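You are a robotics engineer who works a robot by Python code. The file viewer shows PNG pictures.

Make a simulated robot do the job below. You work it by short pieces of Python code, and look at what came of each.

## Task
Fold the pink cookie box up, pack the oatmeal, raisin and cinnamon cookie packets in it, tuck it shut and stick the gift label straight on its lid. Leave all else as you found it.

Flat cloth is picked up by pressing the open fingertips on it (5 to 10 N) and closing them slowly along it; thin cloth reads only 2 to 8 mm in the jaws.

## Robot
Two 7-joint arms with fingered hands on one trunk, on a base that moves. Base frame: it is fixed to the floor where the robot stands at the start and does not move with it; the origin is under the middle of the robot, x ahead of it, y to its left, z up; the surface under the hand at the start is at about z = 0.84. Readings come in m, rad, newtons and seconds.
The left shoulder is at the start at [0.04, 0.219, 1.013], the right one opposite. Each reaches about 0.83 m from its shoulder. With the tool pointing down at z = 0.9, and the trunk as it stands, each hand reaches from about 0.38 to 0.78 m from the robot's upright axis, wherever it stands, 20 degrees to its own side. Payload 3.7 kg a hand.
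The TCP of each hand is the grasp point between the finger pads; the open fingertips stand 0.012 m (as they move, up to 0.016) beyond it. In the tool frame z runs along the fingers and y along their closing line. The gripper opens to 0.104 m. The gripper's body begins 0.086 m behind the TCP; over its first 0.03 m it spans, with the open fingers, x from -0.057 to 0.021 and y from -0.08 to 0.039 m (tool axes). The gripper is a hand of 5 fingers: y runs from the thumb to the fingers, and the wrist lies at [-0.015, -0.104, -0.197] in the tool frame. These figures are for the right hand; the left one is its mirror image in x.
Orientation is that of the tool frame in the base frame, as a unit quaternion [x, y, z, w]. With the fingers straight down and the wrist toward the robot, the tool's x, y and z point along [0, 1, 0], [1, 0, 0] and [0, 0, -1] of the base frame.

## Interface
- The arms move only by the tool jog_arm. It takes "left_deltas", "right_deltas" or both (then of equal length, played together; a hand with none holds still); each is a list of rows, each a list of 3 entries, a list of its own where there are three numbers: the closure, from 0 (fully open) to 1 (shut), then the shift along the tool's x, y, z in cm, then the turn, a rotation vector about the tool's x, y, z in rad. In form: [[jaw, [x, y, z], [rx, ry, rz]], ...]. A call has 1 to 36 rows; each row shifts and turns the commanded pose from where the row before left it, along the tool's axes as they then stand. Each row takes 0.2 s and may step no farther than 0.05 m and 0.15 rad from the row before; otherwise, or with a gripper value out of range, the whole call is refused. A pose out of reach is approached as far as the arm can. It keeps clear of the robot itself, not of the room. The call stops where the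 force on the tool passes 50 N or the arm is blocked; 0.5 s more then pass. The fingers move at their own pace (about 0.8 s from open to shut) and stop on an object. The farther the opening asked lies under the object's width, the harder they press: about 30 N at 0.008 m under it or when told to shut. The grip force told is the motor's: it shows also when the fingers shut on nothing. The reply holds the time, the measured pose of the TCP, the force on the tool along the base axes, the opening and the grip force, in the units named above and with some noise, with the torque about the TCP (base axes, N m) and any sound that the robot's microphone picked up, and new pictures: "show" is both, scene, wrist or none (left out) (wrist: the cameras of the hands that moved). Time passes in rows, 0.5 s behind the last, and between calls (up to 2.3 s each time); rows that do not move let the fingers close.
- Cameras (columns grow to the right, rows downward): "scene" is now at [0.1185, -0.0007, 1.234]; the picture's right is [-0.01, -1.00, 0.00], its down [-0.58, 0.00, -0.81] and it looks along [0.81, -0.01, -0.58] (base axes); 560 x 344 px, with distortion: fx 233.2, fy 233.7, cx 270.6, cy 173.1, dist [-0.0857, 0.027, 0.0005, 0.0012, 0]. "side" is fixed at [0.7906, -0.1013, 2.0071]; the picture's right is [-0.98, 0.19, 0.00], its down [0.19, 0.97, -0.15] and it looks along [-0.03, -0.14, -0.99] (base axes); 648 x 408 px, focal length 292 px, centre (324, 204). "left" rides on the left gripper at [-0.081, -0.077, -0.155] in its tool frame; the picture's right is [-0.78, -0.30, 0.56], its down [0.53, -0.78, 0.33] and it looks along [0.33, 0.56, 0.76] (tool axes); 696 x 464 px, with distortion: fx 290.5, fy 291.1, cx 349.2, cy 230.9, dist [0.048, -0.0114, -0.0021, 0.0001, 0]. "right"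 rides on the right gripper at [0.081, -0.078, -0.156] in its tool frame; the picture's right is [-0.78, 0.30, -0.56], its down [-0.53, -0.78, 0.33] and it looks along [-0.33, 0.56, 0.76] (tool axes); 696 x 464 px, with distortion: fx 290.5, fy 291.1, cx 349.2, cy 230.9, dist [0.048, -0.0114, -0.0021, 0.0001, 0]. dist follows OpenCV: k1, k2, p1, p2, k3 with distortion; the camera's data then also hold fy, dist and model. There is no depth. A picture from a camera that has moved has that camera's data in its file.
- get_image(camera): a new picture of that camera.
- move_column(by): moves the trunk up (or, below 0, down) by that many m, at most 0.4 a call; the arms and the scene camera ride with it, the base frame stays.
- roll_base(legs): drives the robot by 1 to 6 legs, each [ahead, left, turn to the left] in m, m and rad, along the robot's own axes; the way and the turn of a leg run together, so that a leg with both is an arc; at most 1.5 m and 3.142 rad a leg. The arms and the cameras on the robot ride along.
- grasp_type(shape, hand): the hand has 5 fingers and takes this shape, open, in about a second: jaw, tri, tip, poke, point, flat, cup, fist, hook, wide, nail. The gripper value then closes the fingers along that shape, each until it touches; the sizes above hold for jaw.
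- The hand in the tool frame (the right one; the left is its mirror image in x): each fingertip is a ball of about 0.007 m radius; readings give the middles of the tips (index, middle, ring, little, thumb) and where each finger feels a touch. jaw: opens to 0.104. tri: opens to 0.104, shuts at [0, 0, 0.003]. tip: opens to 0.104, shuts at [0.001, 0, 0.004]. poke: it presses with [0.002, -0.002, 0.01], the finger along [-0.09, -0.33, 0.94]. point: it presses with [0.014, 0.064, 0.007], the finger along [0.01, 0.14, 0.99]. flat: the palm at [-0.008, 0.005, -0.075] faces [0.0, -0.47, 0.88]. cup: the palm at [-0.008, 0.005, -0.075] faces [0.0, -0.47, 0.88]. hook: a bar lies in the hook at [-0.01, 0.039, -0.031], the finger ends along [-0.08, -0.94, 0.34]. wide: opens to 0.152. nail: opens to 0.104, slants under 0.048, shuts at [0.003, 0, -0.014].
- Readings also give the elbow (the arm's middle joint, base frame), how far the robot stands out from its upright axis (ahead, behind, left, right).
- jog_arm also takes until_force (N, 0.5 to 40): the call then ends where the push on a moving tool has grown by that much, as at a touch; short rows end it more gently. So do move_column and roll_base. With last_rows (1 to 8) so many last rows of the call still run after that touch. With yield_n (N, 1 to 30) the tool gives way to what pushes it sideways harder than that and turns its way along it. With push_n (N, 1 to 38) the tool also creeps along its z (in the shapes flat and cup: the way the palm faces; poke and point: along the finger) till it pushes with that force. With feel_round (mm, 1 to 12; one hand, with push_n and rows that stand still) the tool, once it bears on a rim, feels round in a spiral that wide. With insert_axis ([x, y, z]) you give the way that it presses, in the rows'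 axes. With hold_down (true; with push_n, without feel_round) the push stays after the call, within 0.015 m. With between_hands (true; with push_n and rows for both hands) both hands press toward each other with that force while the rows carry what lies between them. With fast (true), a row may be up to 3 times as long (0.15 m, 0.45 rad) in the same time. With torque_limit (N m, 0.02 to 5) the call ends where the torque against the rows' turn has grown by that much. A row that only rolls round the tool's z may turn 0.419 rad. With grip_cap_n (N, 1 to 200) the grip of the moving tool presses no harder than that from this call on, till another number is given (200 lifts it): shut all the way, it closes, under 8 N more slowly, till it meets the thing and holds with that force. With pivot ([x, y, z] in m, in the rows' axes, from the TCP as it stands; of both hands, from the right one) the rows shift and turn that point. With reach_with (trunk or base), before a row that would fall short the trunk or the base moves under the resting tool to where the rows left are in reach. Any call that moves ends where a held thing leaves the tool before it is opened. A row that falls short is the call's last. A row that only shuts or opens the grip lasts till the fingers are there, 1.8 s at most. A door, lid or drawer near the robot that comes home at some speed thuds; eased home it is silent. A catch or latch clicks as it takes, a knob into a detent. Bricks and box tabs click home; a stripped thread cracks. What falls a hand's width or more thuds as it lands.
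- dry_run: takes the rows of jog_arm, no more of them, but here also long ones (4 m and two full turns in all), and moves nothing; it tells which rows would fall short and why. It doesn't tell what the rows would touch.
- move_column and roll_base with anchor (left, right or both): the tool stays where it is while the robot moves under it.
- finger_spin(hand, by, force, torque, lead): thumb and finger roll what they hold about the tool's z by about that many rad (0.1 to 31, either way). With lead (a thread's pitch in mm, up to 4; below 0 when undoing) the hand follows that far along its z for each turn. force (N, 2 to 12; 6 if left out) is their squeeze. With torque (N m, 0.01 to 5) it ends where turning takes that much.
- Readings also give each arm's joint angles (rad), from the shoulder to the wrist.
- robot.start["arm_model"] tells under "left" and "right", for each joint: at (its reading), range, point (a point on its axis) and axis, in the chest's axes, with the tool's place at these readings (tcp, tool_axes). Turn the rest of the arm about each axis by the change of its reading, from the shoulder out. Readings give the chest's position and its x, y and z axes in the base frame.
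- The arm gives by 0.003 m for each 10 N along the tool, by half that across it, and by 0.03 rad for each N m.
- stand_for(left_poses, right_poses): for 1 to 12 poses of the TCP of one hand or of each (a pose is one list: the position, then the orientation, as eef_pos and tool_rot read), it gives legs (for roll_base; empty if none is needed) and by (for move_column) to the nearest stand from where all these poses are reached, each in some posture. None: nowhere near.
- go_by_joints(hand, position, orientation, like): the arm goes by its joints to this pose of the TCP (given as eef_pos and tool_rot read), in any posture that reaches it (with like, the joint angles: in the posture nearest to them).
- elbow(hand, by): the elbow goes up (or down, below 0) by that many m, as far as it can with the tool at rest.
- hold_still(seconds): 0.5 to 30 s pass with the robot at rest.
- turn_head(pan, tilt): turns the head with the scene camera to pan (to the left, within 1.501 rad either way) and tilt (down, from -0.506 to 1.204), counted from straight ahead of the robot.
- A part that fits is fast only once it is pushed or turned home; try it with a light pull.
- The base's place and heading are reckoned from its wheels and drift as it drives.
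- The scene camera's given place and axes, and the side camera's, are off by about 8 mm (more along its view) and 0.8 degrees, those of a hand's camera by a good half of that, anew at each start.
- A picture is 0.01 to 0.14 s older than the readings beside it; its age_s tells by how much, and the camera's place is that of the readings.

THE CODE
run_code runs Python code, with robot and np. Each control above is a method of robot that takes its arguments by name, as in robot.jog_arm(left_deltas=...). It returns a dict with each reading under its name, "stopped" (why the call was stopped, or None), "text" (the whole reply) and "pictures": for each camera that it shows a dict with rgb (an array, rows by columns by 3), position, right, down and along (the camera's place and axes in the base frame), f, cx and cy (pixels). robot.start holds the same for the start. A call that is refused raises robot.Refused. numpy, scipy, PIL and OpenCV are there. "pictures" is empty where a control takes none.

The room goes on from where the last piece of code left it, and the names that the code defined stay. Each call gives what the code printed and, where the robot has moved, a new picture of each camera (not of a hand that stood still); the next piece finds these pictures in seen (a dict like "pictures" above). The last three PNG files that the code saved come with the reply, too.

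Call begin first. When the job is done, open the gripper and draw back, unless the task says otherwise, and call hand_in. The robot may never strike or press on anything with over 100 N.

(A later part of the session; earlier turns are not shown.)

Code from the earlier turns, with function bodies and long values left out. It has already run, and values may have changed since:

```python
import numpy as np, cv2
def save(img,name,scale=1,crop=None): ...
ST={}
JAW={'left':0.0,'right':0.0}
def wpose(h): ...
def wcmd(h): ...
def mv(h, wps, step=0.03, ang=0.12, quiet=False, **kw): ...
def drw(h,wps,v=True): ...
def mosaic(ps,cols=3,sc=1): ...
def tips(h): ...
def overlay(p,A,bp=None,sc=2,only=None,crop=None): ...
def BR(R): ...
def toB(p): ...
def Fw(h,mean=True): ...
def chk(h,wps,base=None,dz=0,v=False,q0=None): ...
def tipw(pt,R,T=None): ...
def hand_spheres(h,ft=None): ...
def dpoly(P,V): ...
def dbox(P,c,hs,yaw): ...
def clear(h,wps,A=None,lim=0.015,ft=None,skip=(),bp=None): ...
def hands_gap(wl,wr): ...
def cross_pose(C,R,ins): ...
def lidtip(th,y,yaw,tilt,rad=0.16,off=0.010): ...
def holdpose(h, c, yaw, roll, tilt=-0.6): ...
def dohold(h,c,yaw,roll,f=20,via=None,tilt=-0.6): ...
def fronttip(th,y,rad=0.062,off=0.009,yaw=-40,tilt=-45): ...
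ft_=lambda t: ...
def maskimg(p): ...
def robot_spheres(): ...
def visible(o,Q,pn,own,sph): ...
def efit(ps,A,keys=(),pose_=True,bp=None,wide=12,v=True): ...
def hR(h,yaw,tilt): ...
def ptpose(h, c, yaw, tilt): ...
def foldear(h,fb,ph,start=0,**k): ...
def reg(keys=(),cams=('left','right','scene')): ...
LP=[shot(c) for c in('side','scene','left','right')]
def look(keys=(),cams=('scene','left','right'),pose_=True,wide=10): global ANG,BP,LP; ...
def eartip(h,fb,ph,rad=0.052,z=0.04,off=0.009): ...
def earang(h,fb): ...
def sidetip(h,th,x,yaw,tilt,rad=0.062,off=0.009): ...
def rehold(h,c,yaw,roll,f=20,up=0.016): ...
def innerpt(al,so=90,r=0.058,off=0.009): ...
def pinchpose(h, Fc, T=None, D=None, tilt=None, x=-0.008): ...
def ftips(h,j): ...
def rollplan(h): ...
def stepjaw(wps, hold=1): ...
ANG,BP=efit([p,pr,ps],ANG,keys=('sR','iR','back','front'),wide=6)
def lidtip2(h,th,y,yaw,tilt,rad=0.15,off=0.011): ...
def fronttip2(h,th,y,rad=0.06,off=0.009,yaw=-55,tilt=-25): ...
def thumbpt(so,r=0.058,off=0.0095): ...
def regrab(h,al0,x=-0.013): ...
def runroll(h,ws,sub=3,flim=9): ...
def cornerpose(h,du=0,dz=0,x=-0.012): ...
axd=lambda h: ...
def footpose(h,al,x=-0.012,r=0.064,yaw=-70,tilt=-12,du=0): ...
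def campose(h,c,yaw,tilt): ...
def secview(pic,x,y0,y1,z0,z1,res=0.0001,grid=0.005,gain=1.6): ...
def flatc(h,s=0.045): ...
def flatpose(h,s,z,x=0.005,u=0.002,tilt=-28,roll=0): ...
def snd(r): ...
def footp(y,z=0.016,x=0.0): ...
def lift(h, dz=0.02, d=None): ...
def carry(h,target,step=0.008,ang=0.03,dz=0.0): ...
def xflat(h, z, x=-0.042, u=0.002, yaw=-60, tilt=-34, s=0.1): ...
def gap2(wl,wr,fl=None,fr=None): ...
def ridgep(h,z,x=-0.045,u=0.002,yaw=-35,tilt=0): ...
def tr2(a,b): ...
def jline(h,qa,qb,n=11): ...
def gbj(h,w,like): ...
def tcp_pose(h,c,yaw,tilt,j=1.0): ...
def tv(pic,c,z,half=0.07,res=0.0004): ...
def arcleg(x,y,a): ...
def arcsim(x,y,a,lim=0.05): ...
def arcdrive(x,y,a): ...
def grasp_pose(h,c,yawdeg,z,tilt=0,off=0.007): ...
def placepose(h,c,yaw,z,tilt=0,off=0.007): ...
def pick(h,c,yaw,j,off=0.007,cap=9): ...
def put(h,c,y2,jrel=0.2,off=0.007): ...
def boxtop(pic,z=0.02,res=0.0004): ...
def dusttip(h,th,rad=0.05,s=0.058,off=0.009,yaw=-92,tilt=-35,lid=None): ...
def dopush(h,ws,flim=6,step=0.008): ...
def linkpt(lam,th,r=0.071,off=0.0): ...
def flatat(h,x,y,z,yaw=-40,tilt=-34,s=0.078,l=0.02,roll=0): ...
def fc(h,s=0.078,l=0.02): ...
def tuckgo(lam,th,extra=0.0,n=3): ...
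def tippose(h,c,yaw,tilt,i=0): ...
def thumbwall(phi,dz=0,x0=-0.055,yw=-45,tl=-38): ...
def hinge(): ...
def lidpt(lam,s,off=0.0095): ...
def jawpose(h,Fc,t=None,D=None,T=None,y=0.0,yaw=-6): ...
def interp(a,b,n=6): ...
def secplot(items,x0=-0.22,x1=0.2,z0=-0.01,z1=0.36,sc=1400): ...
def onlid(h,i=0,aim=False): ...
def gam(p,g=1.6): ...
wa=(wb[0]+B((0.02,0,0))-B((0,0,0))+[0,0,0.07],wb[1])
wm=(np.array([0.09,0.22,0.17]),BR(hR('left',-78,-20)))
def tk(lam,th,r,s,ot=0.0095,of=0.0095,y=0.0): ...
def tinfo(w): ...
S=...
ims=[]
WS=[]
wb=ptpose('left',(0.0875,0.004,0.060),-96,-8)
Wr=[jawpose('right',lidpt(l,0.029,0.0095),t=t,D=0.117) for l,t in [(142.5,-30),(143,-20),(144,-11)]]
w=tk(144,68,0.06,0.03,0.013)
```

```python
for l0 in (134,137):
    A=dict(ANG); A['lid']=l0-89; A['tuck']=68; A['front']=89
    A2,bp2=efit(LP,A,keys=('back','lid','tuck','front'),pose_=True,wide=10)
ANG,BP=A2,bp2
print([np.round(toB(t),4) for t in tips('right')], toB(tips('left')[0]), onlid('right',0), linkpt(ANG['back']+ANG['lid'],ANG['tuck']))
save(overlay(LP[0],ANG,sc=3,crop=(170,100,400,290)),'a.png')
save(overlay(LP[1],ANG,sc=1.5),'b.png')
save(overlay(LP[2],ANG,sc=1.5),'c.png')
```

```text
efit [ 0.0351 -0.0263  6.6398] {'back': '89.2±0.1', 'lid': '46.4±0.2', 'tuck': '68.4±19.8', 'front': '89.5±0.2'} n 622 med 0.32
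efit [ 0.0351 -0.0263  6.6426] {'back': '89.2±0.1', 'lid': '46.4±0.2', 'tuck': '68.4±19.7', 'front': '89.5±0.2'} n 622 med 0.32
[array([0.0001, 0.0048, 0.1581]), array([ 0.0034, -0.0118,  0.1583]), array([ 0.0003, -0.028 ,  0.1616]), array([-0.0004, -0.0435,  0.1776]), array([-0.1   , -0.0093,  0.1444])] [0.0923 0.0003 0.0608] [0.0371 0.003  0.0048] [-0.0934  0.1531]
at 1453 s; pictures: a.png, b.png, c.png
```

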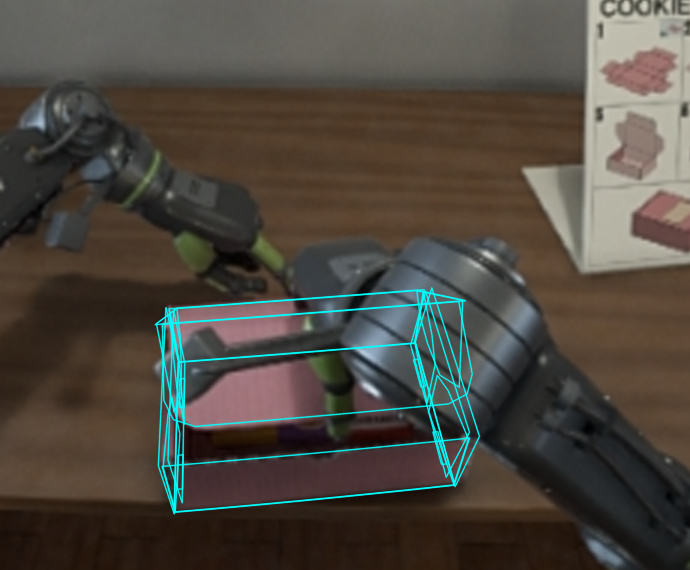

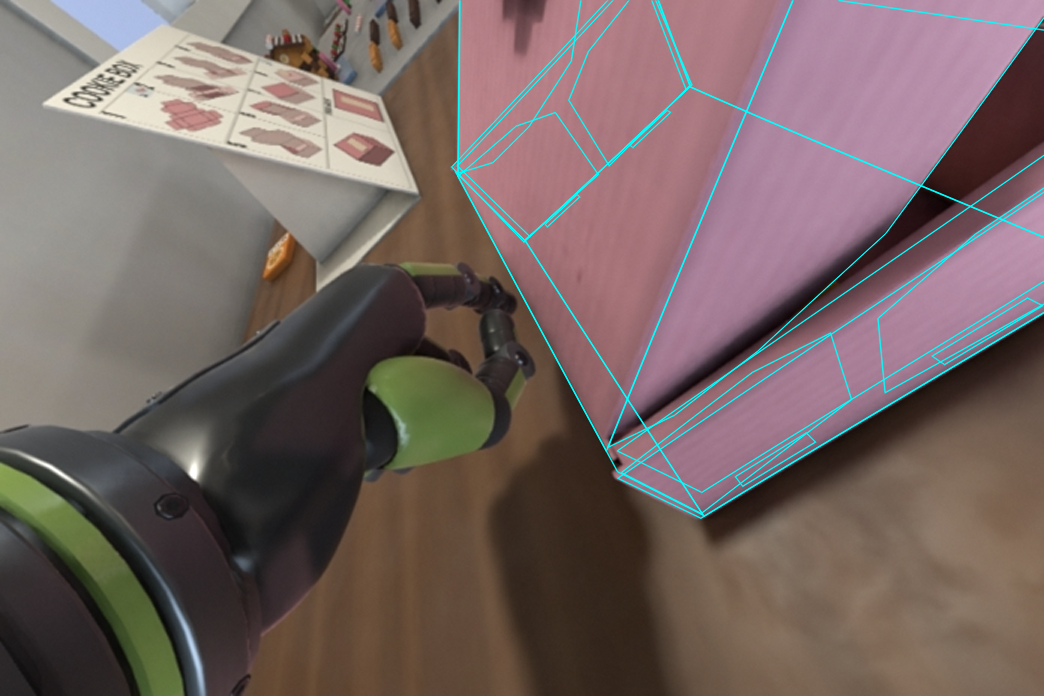

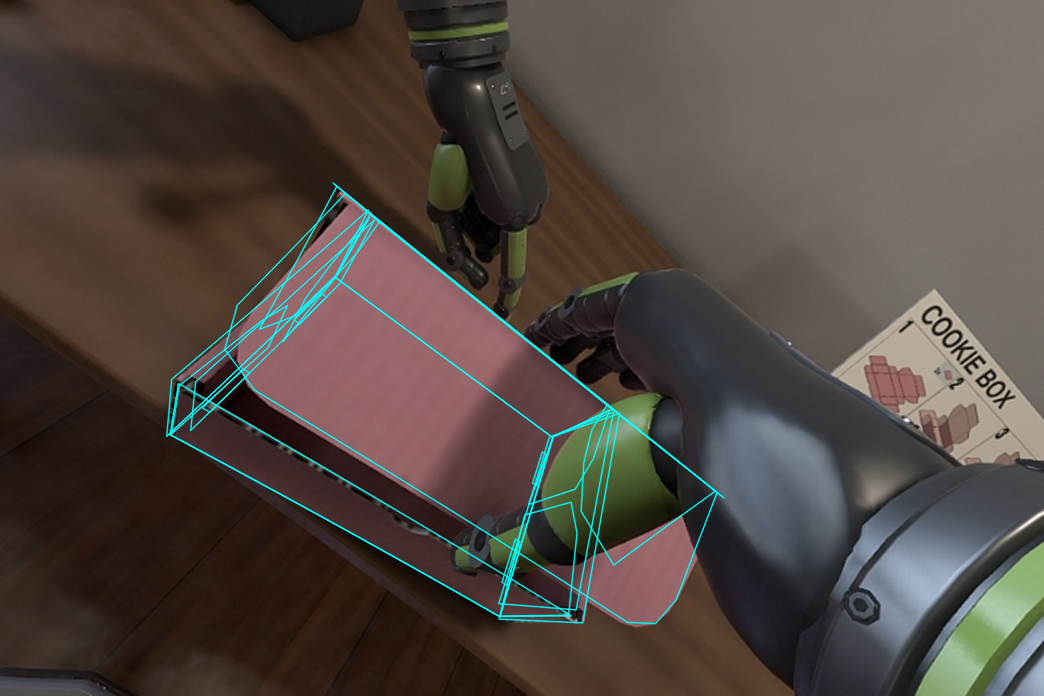

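```python
ANG['tuck']=68
print(ST['right_joint angles'], JAW['right'])
# actual fingertip -> keep it as the reference (camera fit and arm differ by a few mm)
f0=toB(tips('right')[0])[[0,2]]; print(f0, lidpt(135.6,0.037,0.0075))
def rotH(pt,dl):
    a=np.radians(dl); d=pt-hinge(); return hinge()+np.array([d[0]*np.cos(a)-d[1]*np.sin(a),d[0]*np.sin(a)+d[1]*np.cos(a)])
Wq=[jawpose('right',rotH(f0+[0.001,0.001],dl),t=-11,D=0.112,y=-0.004) for dl in (0,4,8,11)]
print(chk('right',Wq), [np.round(w[0],4) for w in Wq], wcmd('right')[0])
```

```text
[0.745, 0.162, -0.834, 2.222, 0.199, -1.963, 0.791] 0.2952680521801803
[0.0001 0.1581] [0.0031 0.1614]
0.25(j4) 0.24(j4) 0.22(j4) 0.21(j4) [array([-0.0187, -0.0367,  0.1523]), array([-0.0241, -0.0373,  0.1468]), array([-0.0291, -0.0379,  0.1409]), array([-0.0326, -0.0383,  0.1362])] [-0.0158 -0.0353  0.1539]
at 1453 s; pictures: none, as the robot has not moved
```

```python
wb=ptpose('left',(0.0865,0.0,0.060),-96,-8)
r=mv('left',[wb],step=0.004)
r=mv('right',[Wq[0]+(3,),Wq[0][:2]+(None,1)]+Wq[1:]+[Wq[-1][:2]+(None,2)],step=0.004,ang=0.06)
ANG['lid']=147-ANG['back']
look(keys=('back','lid','tuck','front'),wide=8)
print([np.round(toB(t),4) for t in tips('right')], toB(tips('left')[0]), onlid('right',0), linkpt(ANG['back']+ANG['lid'],ANG['tuck']))
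save(overlay(LP[0],ANG,sc=3,crop=(170,100,400,290)),'a.png')
save(overlay(LP[1],ANG,sc=1.5),'b.png')
save(overlay(LP[2],ANG,sc=1.5),'c.png')
```

```text
t=1453.7  l p [0.1327 0.0457 0.0513] err [-1.3  0.7  0.5] F [-0.7  1.1 -0.1] gap 0.0000
t=1456.6  r p [-0.0307 -0.039   0.1385] err [ 2.  -0.6  2.3] F [ 0.3 -1.3  2.8] Fm [ 0.8 -1.   2.7] gap 0.0940 touch: [[0.0057, 0.0531, 0.007], [-0.0113, 0.0532, 0.007], -, -, [0.0013, -0.0466, -0.0074]]
efit [ 0.0336 -0.0274  6.9898] {'back': '89.2±0.2', 'lid': '55.4±0.2', 'tuck': '63.8±10.2', 'front': '85.4±0.2'} n 603 med 0.39
[array([-0.0101,  0.0064,  0.1471]), array([-0.0079, -0.0088,  0.1464]), array([-0.0108, -0.0263,  0.1488]), array([-0.0133, -0.0417,  0.166 ]), array([-0.1171, -0.0073,  0.1248])] [0.0873 0.0013 0.06  ] [0.037  0.0056 0.0064] [-0.106   0.1302]
at 1457 s; pictures: scene, right, left, side, a.png, b.png, c.png
```

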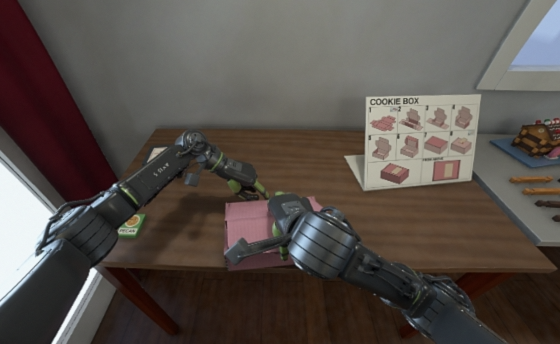

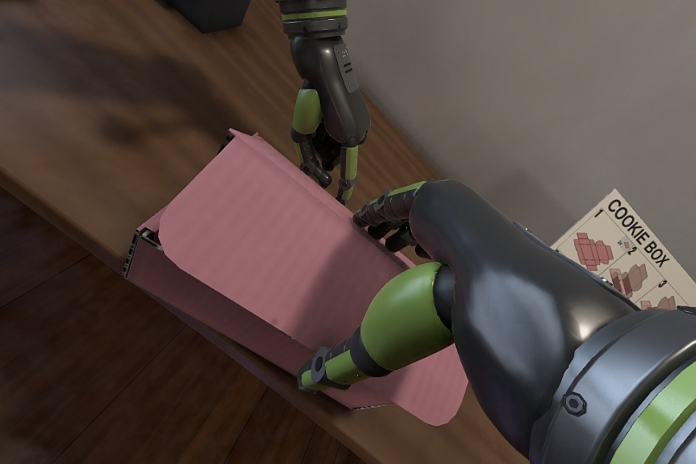

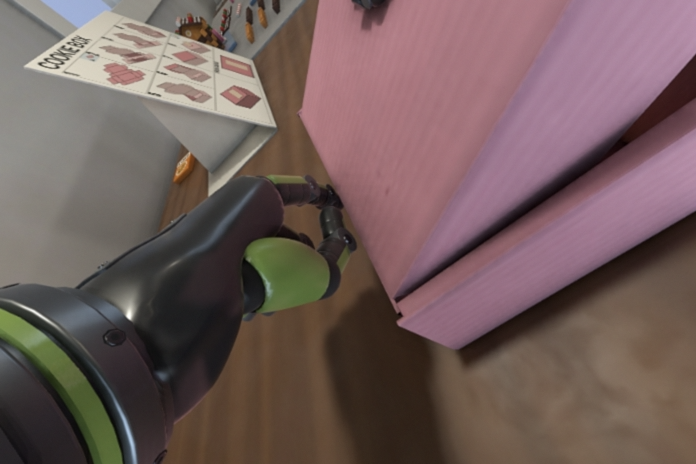

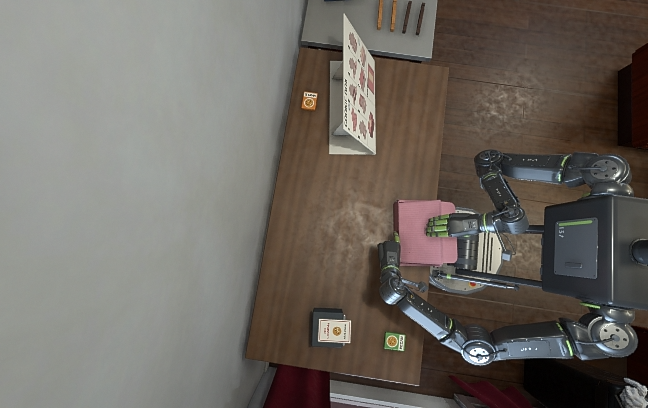

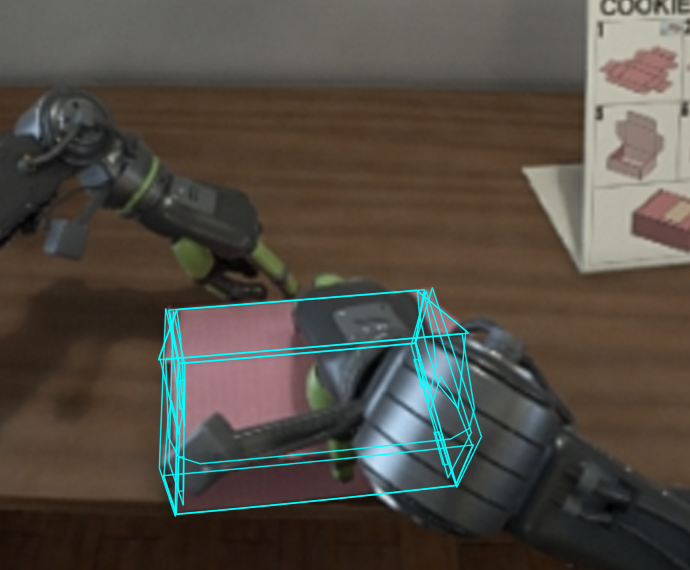

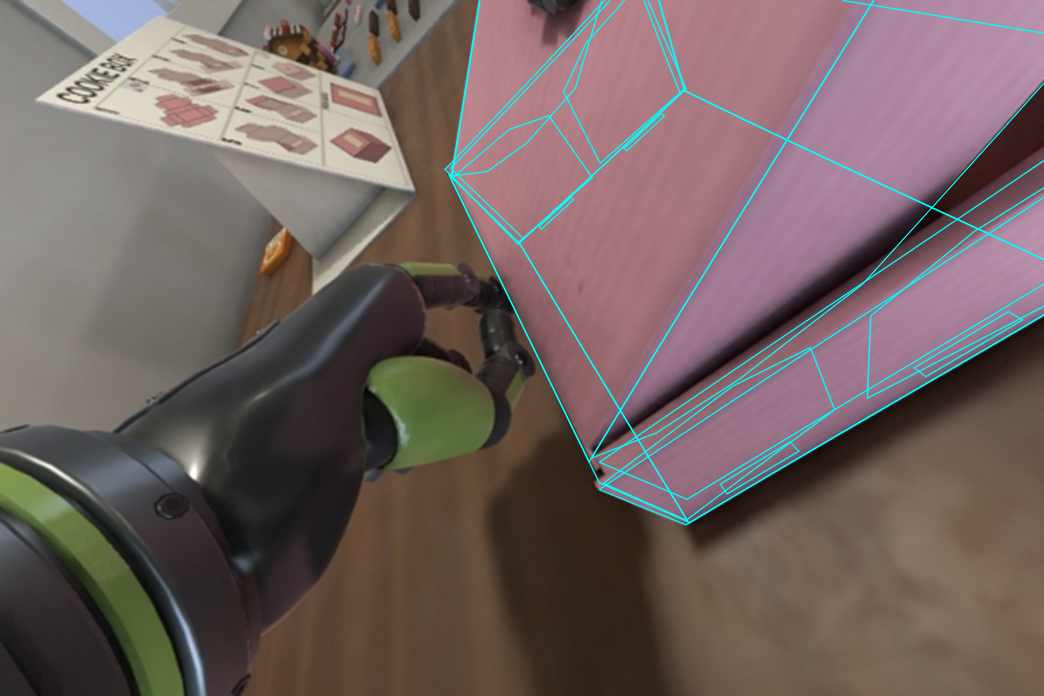

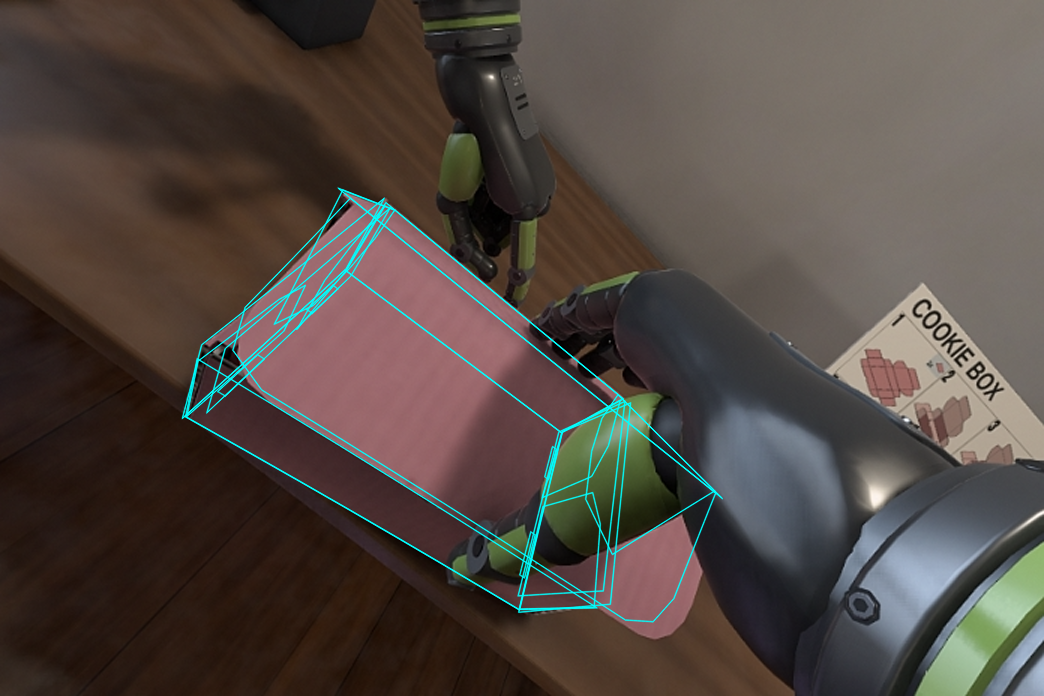

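```python
ANG['front']=88.5
p,R=wpose('right'); c=toB(p+R@np.array([0.0013,-0.0466,-0.0074])); C=linkpt(ANG['back']+ANG['lid'],0,0)
d=c[[0,2]]-C; print(c,C,np.linalg.norm(d),np.degrees(np.arctan2(d[1],d[0]))%360-(ANG['back']+ANG['lid']))
print(ST['right_joint angles'], [j['range'] for j in robot.start['arm_model']['right']['joints']] if 'joints' in robot.start['arm_model']['right'] else robot.start['arm_model']['right'].keys())
f0=np.array([-0.009,0.1465])
for yaw in (-6,-16,-26,4):
    print(yaw,[ (t,chk('right',[jawpose('right',f0,t=t,D=0.117,y=-0.004,yaw=yaw)])) for t in (-11,-5,0,5)])
```

```text
[-0.1122 -0.0068  0.1363] [-0.0435  0.164 ] 0.07409772587653482 57.36293942566087
[0.717, 0.255, -0.955, 2.309, 0.143, -1.892, 0.888] dict_keys(['at', 'range', 'point', 'axis', 'slides', 'tcp', 'tool_axes', '_p', '_a', '_R'])
-6 [(-11, '0.21(j4)'), (-5, '0.26(j4)'), (0, '0.32(j4)'), (5, '0.39(j4)')]
-16 [(-11, '0.19(j4)'), (-5, '0.25(j4)'), (0, '0.31(j4)'), (5, '0.38(j4)')]
-26 [(-11, '0.20(j4)'), (-5, '0.26(j4)'), (0, '0.33(j4)'), (5, '0.40(j4)')]
4 [(-11, '0.24(j4)'), (-5, '0.29(j4)'), (0, '0.34(j4)'), (5, '0.40(j4)')]
at 1457 s; pictures: none, as the robot has not moved
```

```python
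ANG['tuck']=58
f0=np.array([-0.0105,0.1455])
Wq=[jawpose('right',f0,t=t,D=0.119,y=-0.004) for t in (-11,-4,4)]
print(drw('right',Wq))
```

```text
right every row is in reach
True
at 1457 s; pictures: scene, side
```

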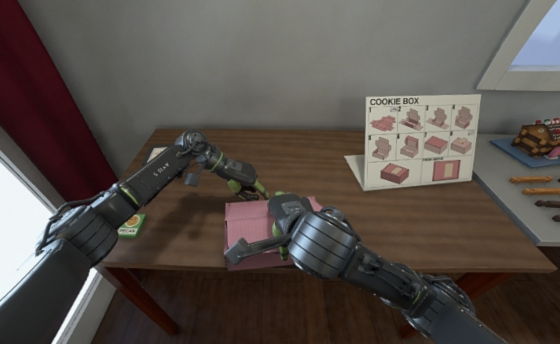

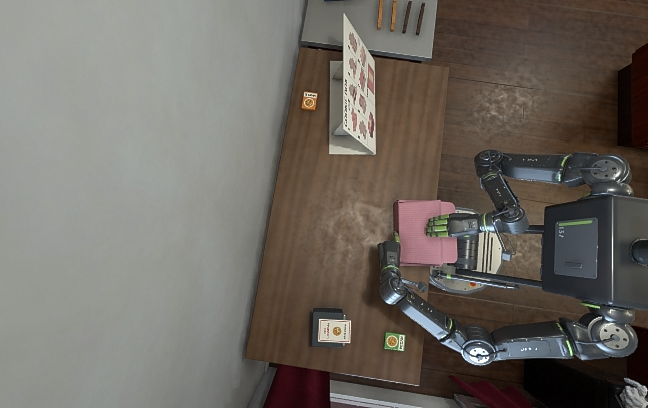

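```python
r=mv('right',[Wq[0]+(2,),Wq[0][:2]+(None,2)])
r=mv('right',Wq[1:]+[Wq[-1][:2]+(None,1)],step=0.005,ang=0.05)
ANG['tuck']=62
look(keys=('back','lid','tuck'),wide=8)
print([np.round(toB(t),4) for t in tips('right')], toB(tips('left')[0]), onlid('right',0), linkpt(ANG['back']+ANG['lid'],ANG['tuck']),ST['right_joint angles'])
save(overlay(LP[0],ANG,sc=3,crop=(170,100,400,290)),'a.png')
save(overlay(LP[2],ANG,sc=1.5),'c.png')
```

```text
t=1457.9  r p [-0.0324 -0.0397  0.14  ] err [2.6 0.2 1.9] F [ 0.  -0.3  1.4] Fm [ 0.7 -0.4  1.4] gap 0.0943 touch: [[0.0059, 0.0519, 0.0065], -, -, -, -]
t=1459.6  r p [-0.0327 -0.0389  0.1541] err [2.3 0.9 0.5] F [ 0.5 -0.6  1.6] gap 0.1007 touch: [[0.0061, 0.0549, 0.0076], [-0.0109, 0.0558, 0.009], -, -, -]
efit [ 0.0313 -0.0282  7.7274] {'back': '90.7±0.2', 'lid': '53.4±0.2', 'tuck': '55.3±0.8'} n 567 med 0.22
[array([-0.007 ,  0.0096,  0.1484]), array([-0.0057, -0.0067,  0.146 ]), array([-0.003 , -0.0228,  0.1511]), array([-0.0025, -0.0396,  0.1692]), array([-0.1254, -0.0082,  0.1566])] [0.0901 0.001  0.06  ] [0.0404 0.0086 0.0096] [-0.1118  0.1414] [0.942, 0.241, -0.925, 2.155, 0.576, -2.018, 1.004]
at 1460 s; pictures: scene, right, side, a.png, c.png
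```

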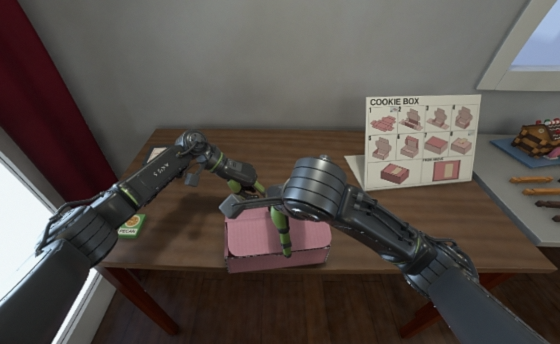

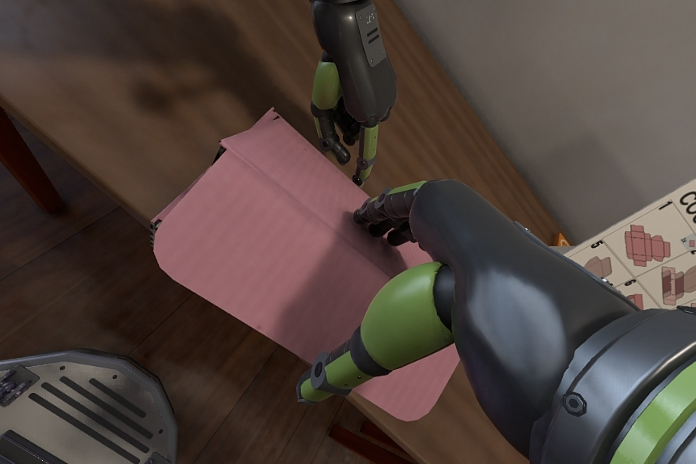

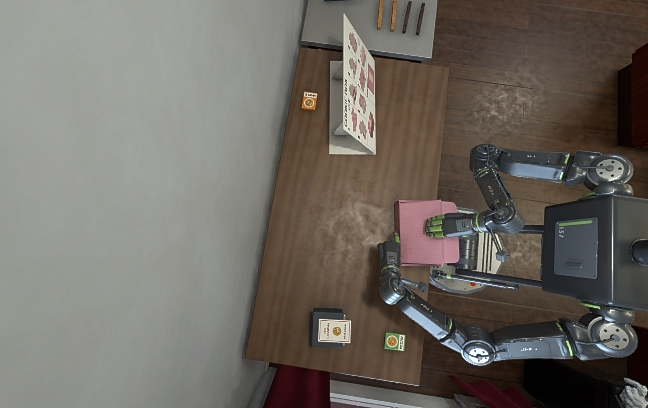

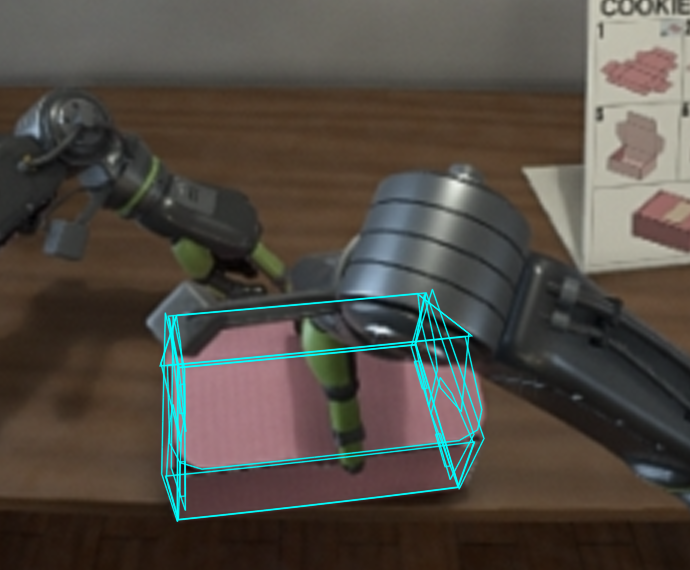

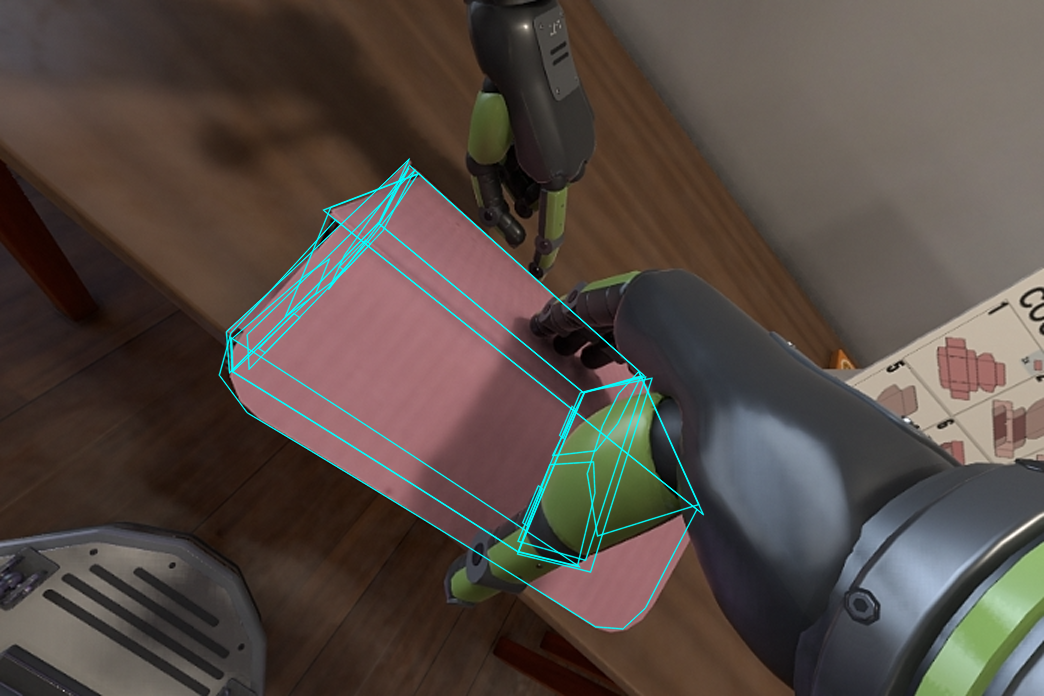

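```python
wb=ptpose('left',(0.0865,0.0,0.060),-96,-8)
r=mv('left',[wb],step=0.004)
def tk(lam,th,r,s,ot=0.009,of=0.008,y=-0.004): return jawpose('right',lidpt(lam,s,of),T=linkpt(lam,th,r,ot),y=y)
w0=tk(144,55,0.055,0.04,0.013); print(tinfo(w0))
r=mv('right',[w0+(5,),w0[:2]+(None,2)])
S=[(144.5,60,0.055,0.04),(145,70,0.055,0.04),(146,80,0.054,0.04)]
for s_ in S:
    w=tk(*s_); print(tinfo(w))
    r=mv('right',[w+(1,),w[:2]+(None,2)])
ANG['lid']=146-ANG['back']; ANG['tuck']=78
look(keys=('back','lid','tuck'),wide=10)
print([np.round(toB(t),4) for t in tips('right')], toB(tips('left')[0]), Fw('left'), onlid('right',0), linkpt(ANG['back']+ANG['lid'],ANG['tuck']),ST['right_joint angles'])
save(overlay(LP[0],ANG,sc=3,crop=(170,100,400,290)),'a.png')
save(overlay(LP[2],ANG,sc=1.5),'c.png')
```

```text
t=1460.4  l p [0.1279 0.0461 0.0502] err [-0.9  1.1 -0.6] F [-0.8 -0.3  0.3] gap 0.0000
tilt 7 jaw 0.24
t=1462.4  r p [-0.0197 -0.0384  0.1568] err [ 1.7  0.9 -1.1] F [-0.5  1.3  0.9] Fm [-0.7  0.2  0.8] gap 0.0887 grip 4.8 touch: [[0.0056, 0.0475, 0.0094], -, -, -, [0.0, -0.042, 0.0097]]
tilt 1 jaw 0.27
t=1463.5  r p [-0.0196 -0.041   0.1526] err [ 1.7 -1.7  0. ] F [ 0.1 -0.6  0.2] Fm [-0.9  0.4  0.9] gap 0.0787 grip 4.9 touch: [[0.0058, 0.0435, 0.0089], -, -, -, [0.0005, -0.0377, 0.0084]]
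tilt -5 jaw 0.30
t=1464.8  r p [-0.0187 -0.0408  0.1466] err [ 1.9 -1.5 -0.3] F [ 0.1 -0.6  1.2] Fm [-0.9 -0.4  1.2] gap 0.0689 grip 1.9 touch: [[0.0057, 0.0391, 0.0079], -, -, -, [0.0002, -0.0359, 0.0072]]
tilt -12 jaw 0.34
t=1466.0  r p [-0.017  -0.0399  0.1403] err [ 2.3 -0.7 -0.5] F [-1.4 -0.3  1.2] Fm [-0.6 -0.4  1.5] gap 0.0663 grip 1.0 touch: [[0.0067, 0.0374, 0.0093], -, -, -, [0.0001, -0.0342, 0.0085]]
efit [ 0.0334 -0.026   8.9325] {'back': '89.4±0.1', 'lid': '57.1±0.2', 'tuck': '77.8±0.7'} n 659 med 0.28
[array([-0.0105,  0.0029,  0.1448]), array([-0.0103, -0.0139,  0.1446]), array([-0.0142, -0.0298,  0.1479]), array([-0.0127, -0.0455,  0.1599]), array([-0.0885, -0.0086,  0.13  ])] [ 0.0827 -0.0023  0.0584] [ 0.4346  0.5755 -0.4   ] [0.0385 0.0073 0.0029] [-0.0974  0.1104] [1.031, 0.426, -1.211, 2.274, 0.387, -1.744, 1.203]
at 1466 s; pictures: scene, right, left, side, a.png, c.png
```

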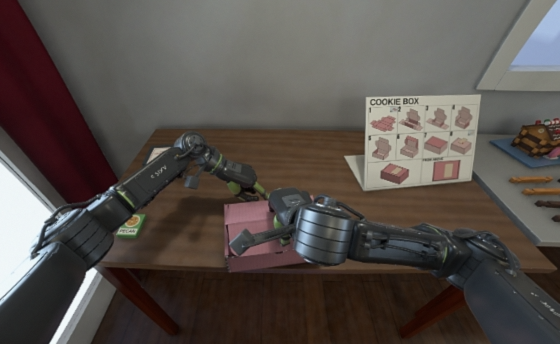

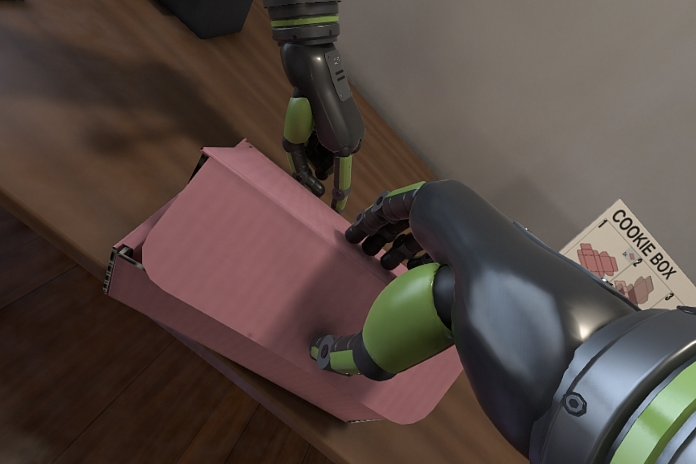

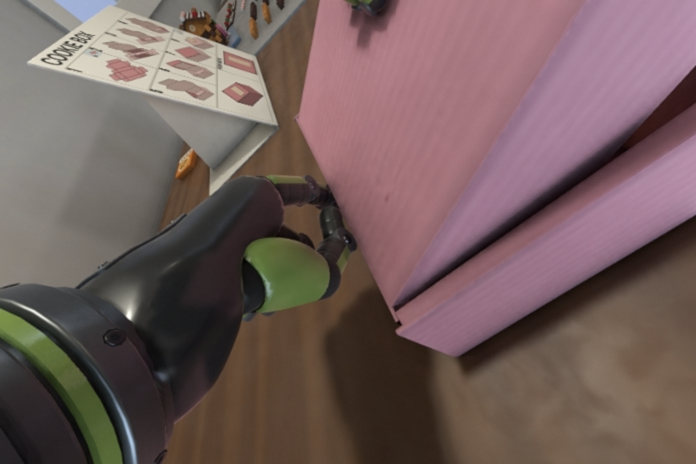

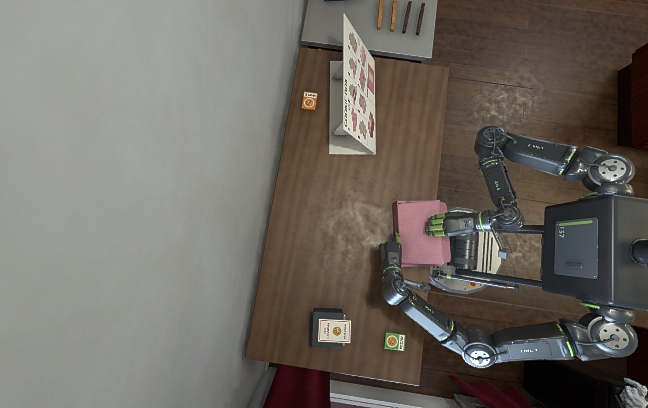

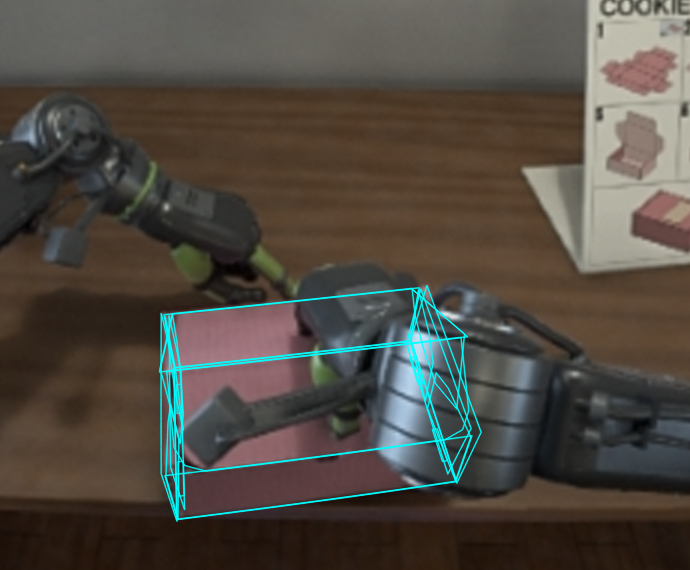

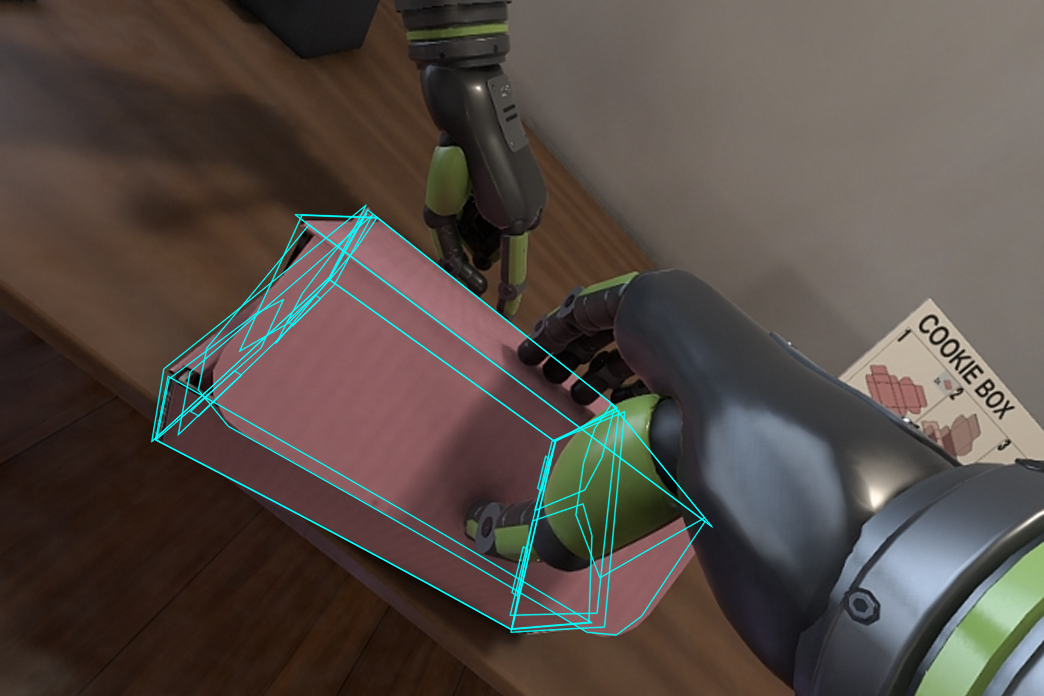

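```python
S=[(146.5,86,0.053,0.039),(147,93,0.052,0.039),(148,100,0.051,0.039)]
for s_ in S:
    w=tk(*s_,y=-0.006); print(tinfo(w))
    r=mv('right',[w+(1,),w[:2]+(None,2)])
ANG['lid']=148-ANG['back']; ANG['tuck']=97
look(keys=('back','lid','tuck','front'),wide=10)
print([np.round(toB(t),4) for t in tips('right')], toB(tips('left')[0]), Fw('left'), onlid('right',0), linkpt(ANG['back']+ANG['lid'],ANG['tuck']),ST['right_joint angles'])
save(overlay(LP[0],ANG,sc=3,crop=(170,100,400,290)),'a.png')
save(overlay(LP[2],ANG,sc=1.5),'c.png')
```

```text
tilt -16 jaw 0.38
t=1466.9 STOP: stopped in row 3 (right hand): the held thing left the tool; the commanded pose is now the measured one  r p [-0.0135 -0.0396  0.1375] F [-1.1 -0.2  0.7] Fm [-1.1  0.4  2. ] gap 0.0679 touch: [-, -, -, -, [-0.0005, -0.0386, 0.0095]]
tilt -20 jaw 0.42
t=1468.0  r p [-0.0111 -0.0411  0.1376] err [ 1.  -1.8  2.5] F [-1.4 -0.5  0.7] Fm [-2.4 -0.2  1.4] gap 0.0583 grip 2.0 touch: [[0.0056, 0.0298, 0.0081], [-0.0102, 0.029, 0.0082], -, -, [0.0005, -0.0327, 0.008]]
tilt -25 jaw 0.46
t=1469.1  r p [-0.0104 -0.039   0.1324] err [0.  0.1 1. ] F [-1.8  1.1  2.3] Fm [-1.5  0.4  1.8] gap 0.0533 grip 1.8 touch: [[0.0062, 0.0284, 0.0069], [-0.0113, 0.0271, 0.0075], -, -, [-0.0001, -0.0324, 0.008]]
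efit [ 0.0334 -0.0274  9.3364] {'back': '88.5±0.1', 'lid': '59.6±0.2', 'tuck': '91.4±0.5', 'front': '89.6±0.2'} n 694 med 0.29
[array([-0.0144,  0.0047,  0.1427]), array([-0.0137, -0.0125,  0.1428]), array([-0.0162, -0.029 ,  0.1443]), array([-0.019 , -0.0434,  0.1559]), array([-0.0763, -0.0069,  0.1145])] [ 0.0833 -0.0026  0.0587] [ 1.1659  0.3013 -0.4   ] [0.0353 0.0057 0.0047] [-0.0835  0.0955] [0.948, 0.497, -1.33, 2.344, 0.042, -1.607, 1.241]
at 1469 s; pictures: scene, right, side, a.png, c.png
```

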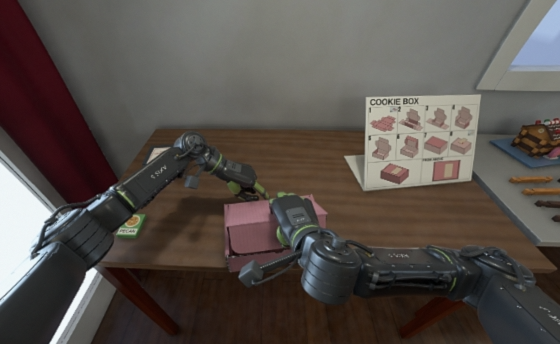

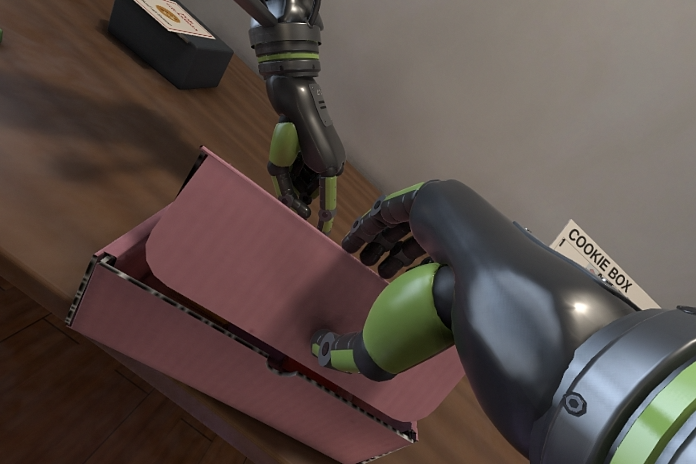

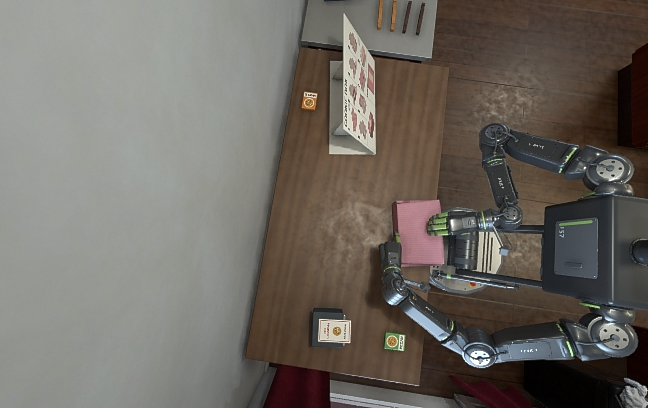

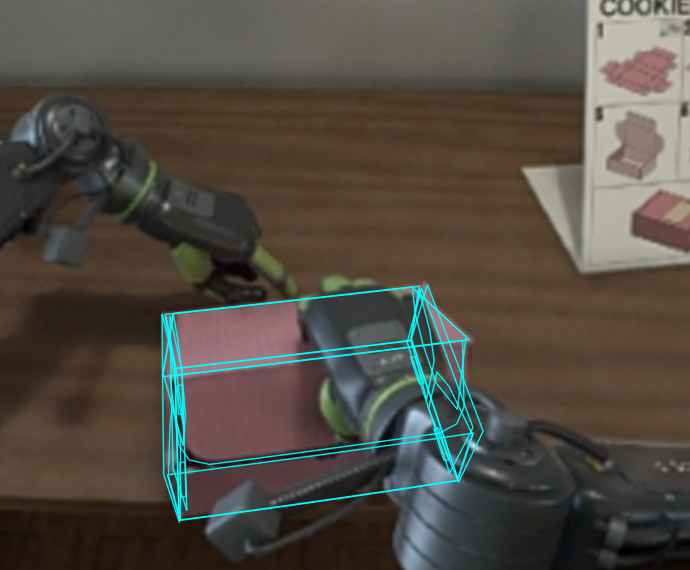

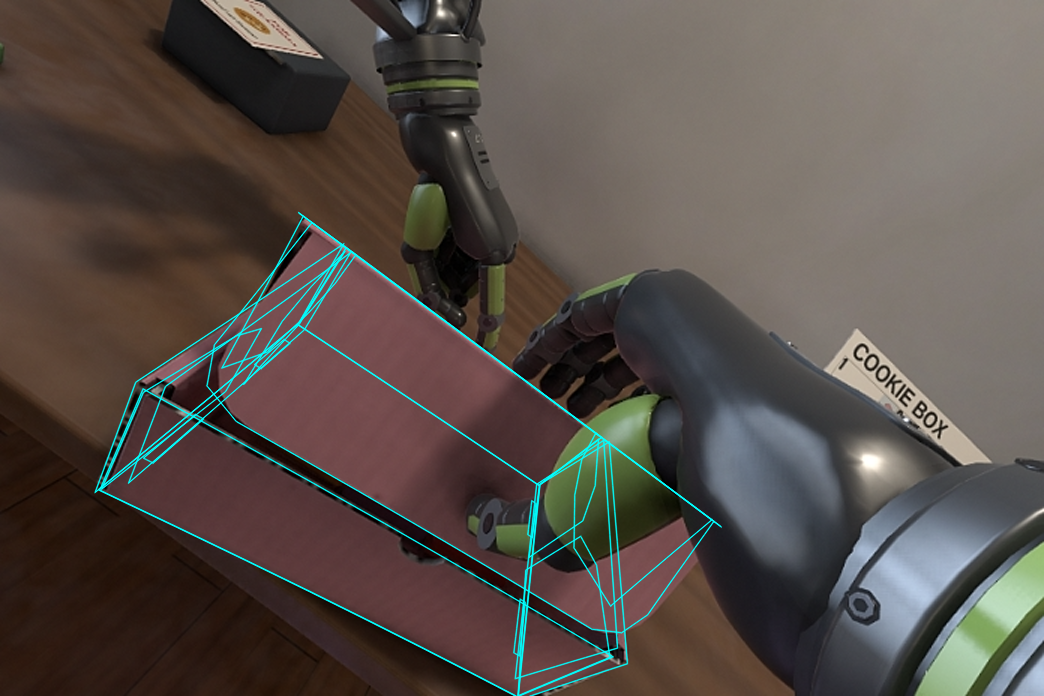

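```python
S=[(149,105,0.05,0.037),(151.5,105,0.05,0.037)]
for s_ in S:
    w=tk(*s_,y=-0.006,of=0.007); print(tinfo(w),np.round(linkpt(*s_[:2]),4))
    if abs(w[2]-JAW['right'])<0.029: w=w[:2]+(JAW['right'],)
    r=mv('right',[w+(2,),w[:2]+(None,2)]) if w[2]==JAW['right'] else mv('right',[w+(1,),w[:2]+(None,2)])
ANG['lid']=151.5-ANG['back']; ANG['tuck']=101
look(keys=('back','lid','tuck','front'),wide=8)
def th_thumb():
    t=toB(tips('right')[4])[[0,2]]; lam=ANG['back']+ANG['lid']; d=t-linkpt(lam,0,0); L=np.linalg.norm(d)
    th=np.degrees(np.arctan2(d[1],d[0]))%360+np.degrees(np.arcsin(0.009/L))-lam; return round(th,1),round(L,4),np.round(linkpt(lam,th),4)
print([np.round(toB(t),4) for t in tips('right')], toB(tips('left')[0]), Fw('left'), onlid('right',0), linkpt(ANG['back']+ANG['lid'],ANG['tuck']),th_thumb())
save(gam(LP[0],1.3),'a.png',5,(210,180,350,290))
save(gam(LP[2],1.5),'b.png',3,(50,130,480,464))
save(overlay(LP[2],ANG,sc=1.5),'c.png')
```

```text
tilt -29 jaw 0.51 [-0.0683  0.0862]
t=1470.3  r p [-0.0102 -0.0417  0.13  ] err [-1.  -1.   1.4] F [-2.4  1.2  2. ] Fm [-2.   0.4  2.1] gap 0.0492 grip 1.8 touch: [[0.0061, 0.0256, 0.0072], [-0.011, 0.0257, 0.0067], -, -, [-0.0003, -0.031, 0.0074]]
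tilt -32 jaw 0.51 [-0.0685  0.0798]
t=1471.2  r p [-0.0121 -0.0402  0.1238] err [-0.8  0.8  0.6] F [-4.2 -0.3  2.1] Fm [-2.6 -0.5  2.1] gap 0.0503 grip 0.7 touch: [[0.0062, 0.0263, 0.0066], [-0.0099, 0.0251, 0.0068], -, -, [0.0001, -0.0325, 0.0084]]
efit [ 0.0337 -0.0268  9.5891] {'back': '88.8±0.1', 'lid': '63.9±0.2', 'tuck': '95.8±0.5', 'front': '89.3±0.2'} n 777 med 0.34
[array([-0.0194,  0.0029,  0.1368]), array([-0.019 , -0.014 ,  0.1353]), array([-0.0206, -0.0296,  0.1389]), array([-0.0263, -0.0457,  0.1484]), array([-0.0766, -0.0071,  0.1027])] [ 0.0826 -0.0035  0.0587] [ 1.7084 -0.0389 -0.1   ] [0.0348 0.0076 0.0029] [-0.0798  0.08  ] (np.float64(100.2), np.float64(0.049), array([-0.0747,  0.0782]))
at 1471 s; pictures: scene, right, side, a.png, b.png, c.png
```

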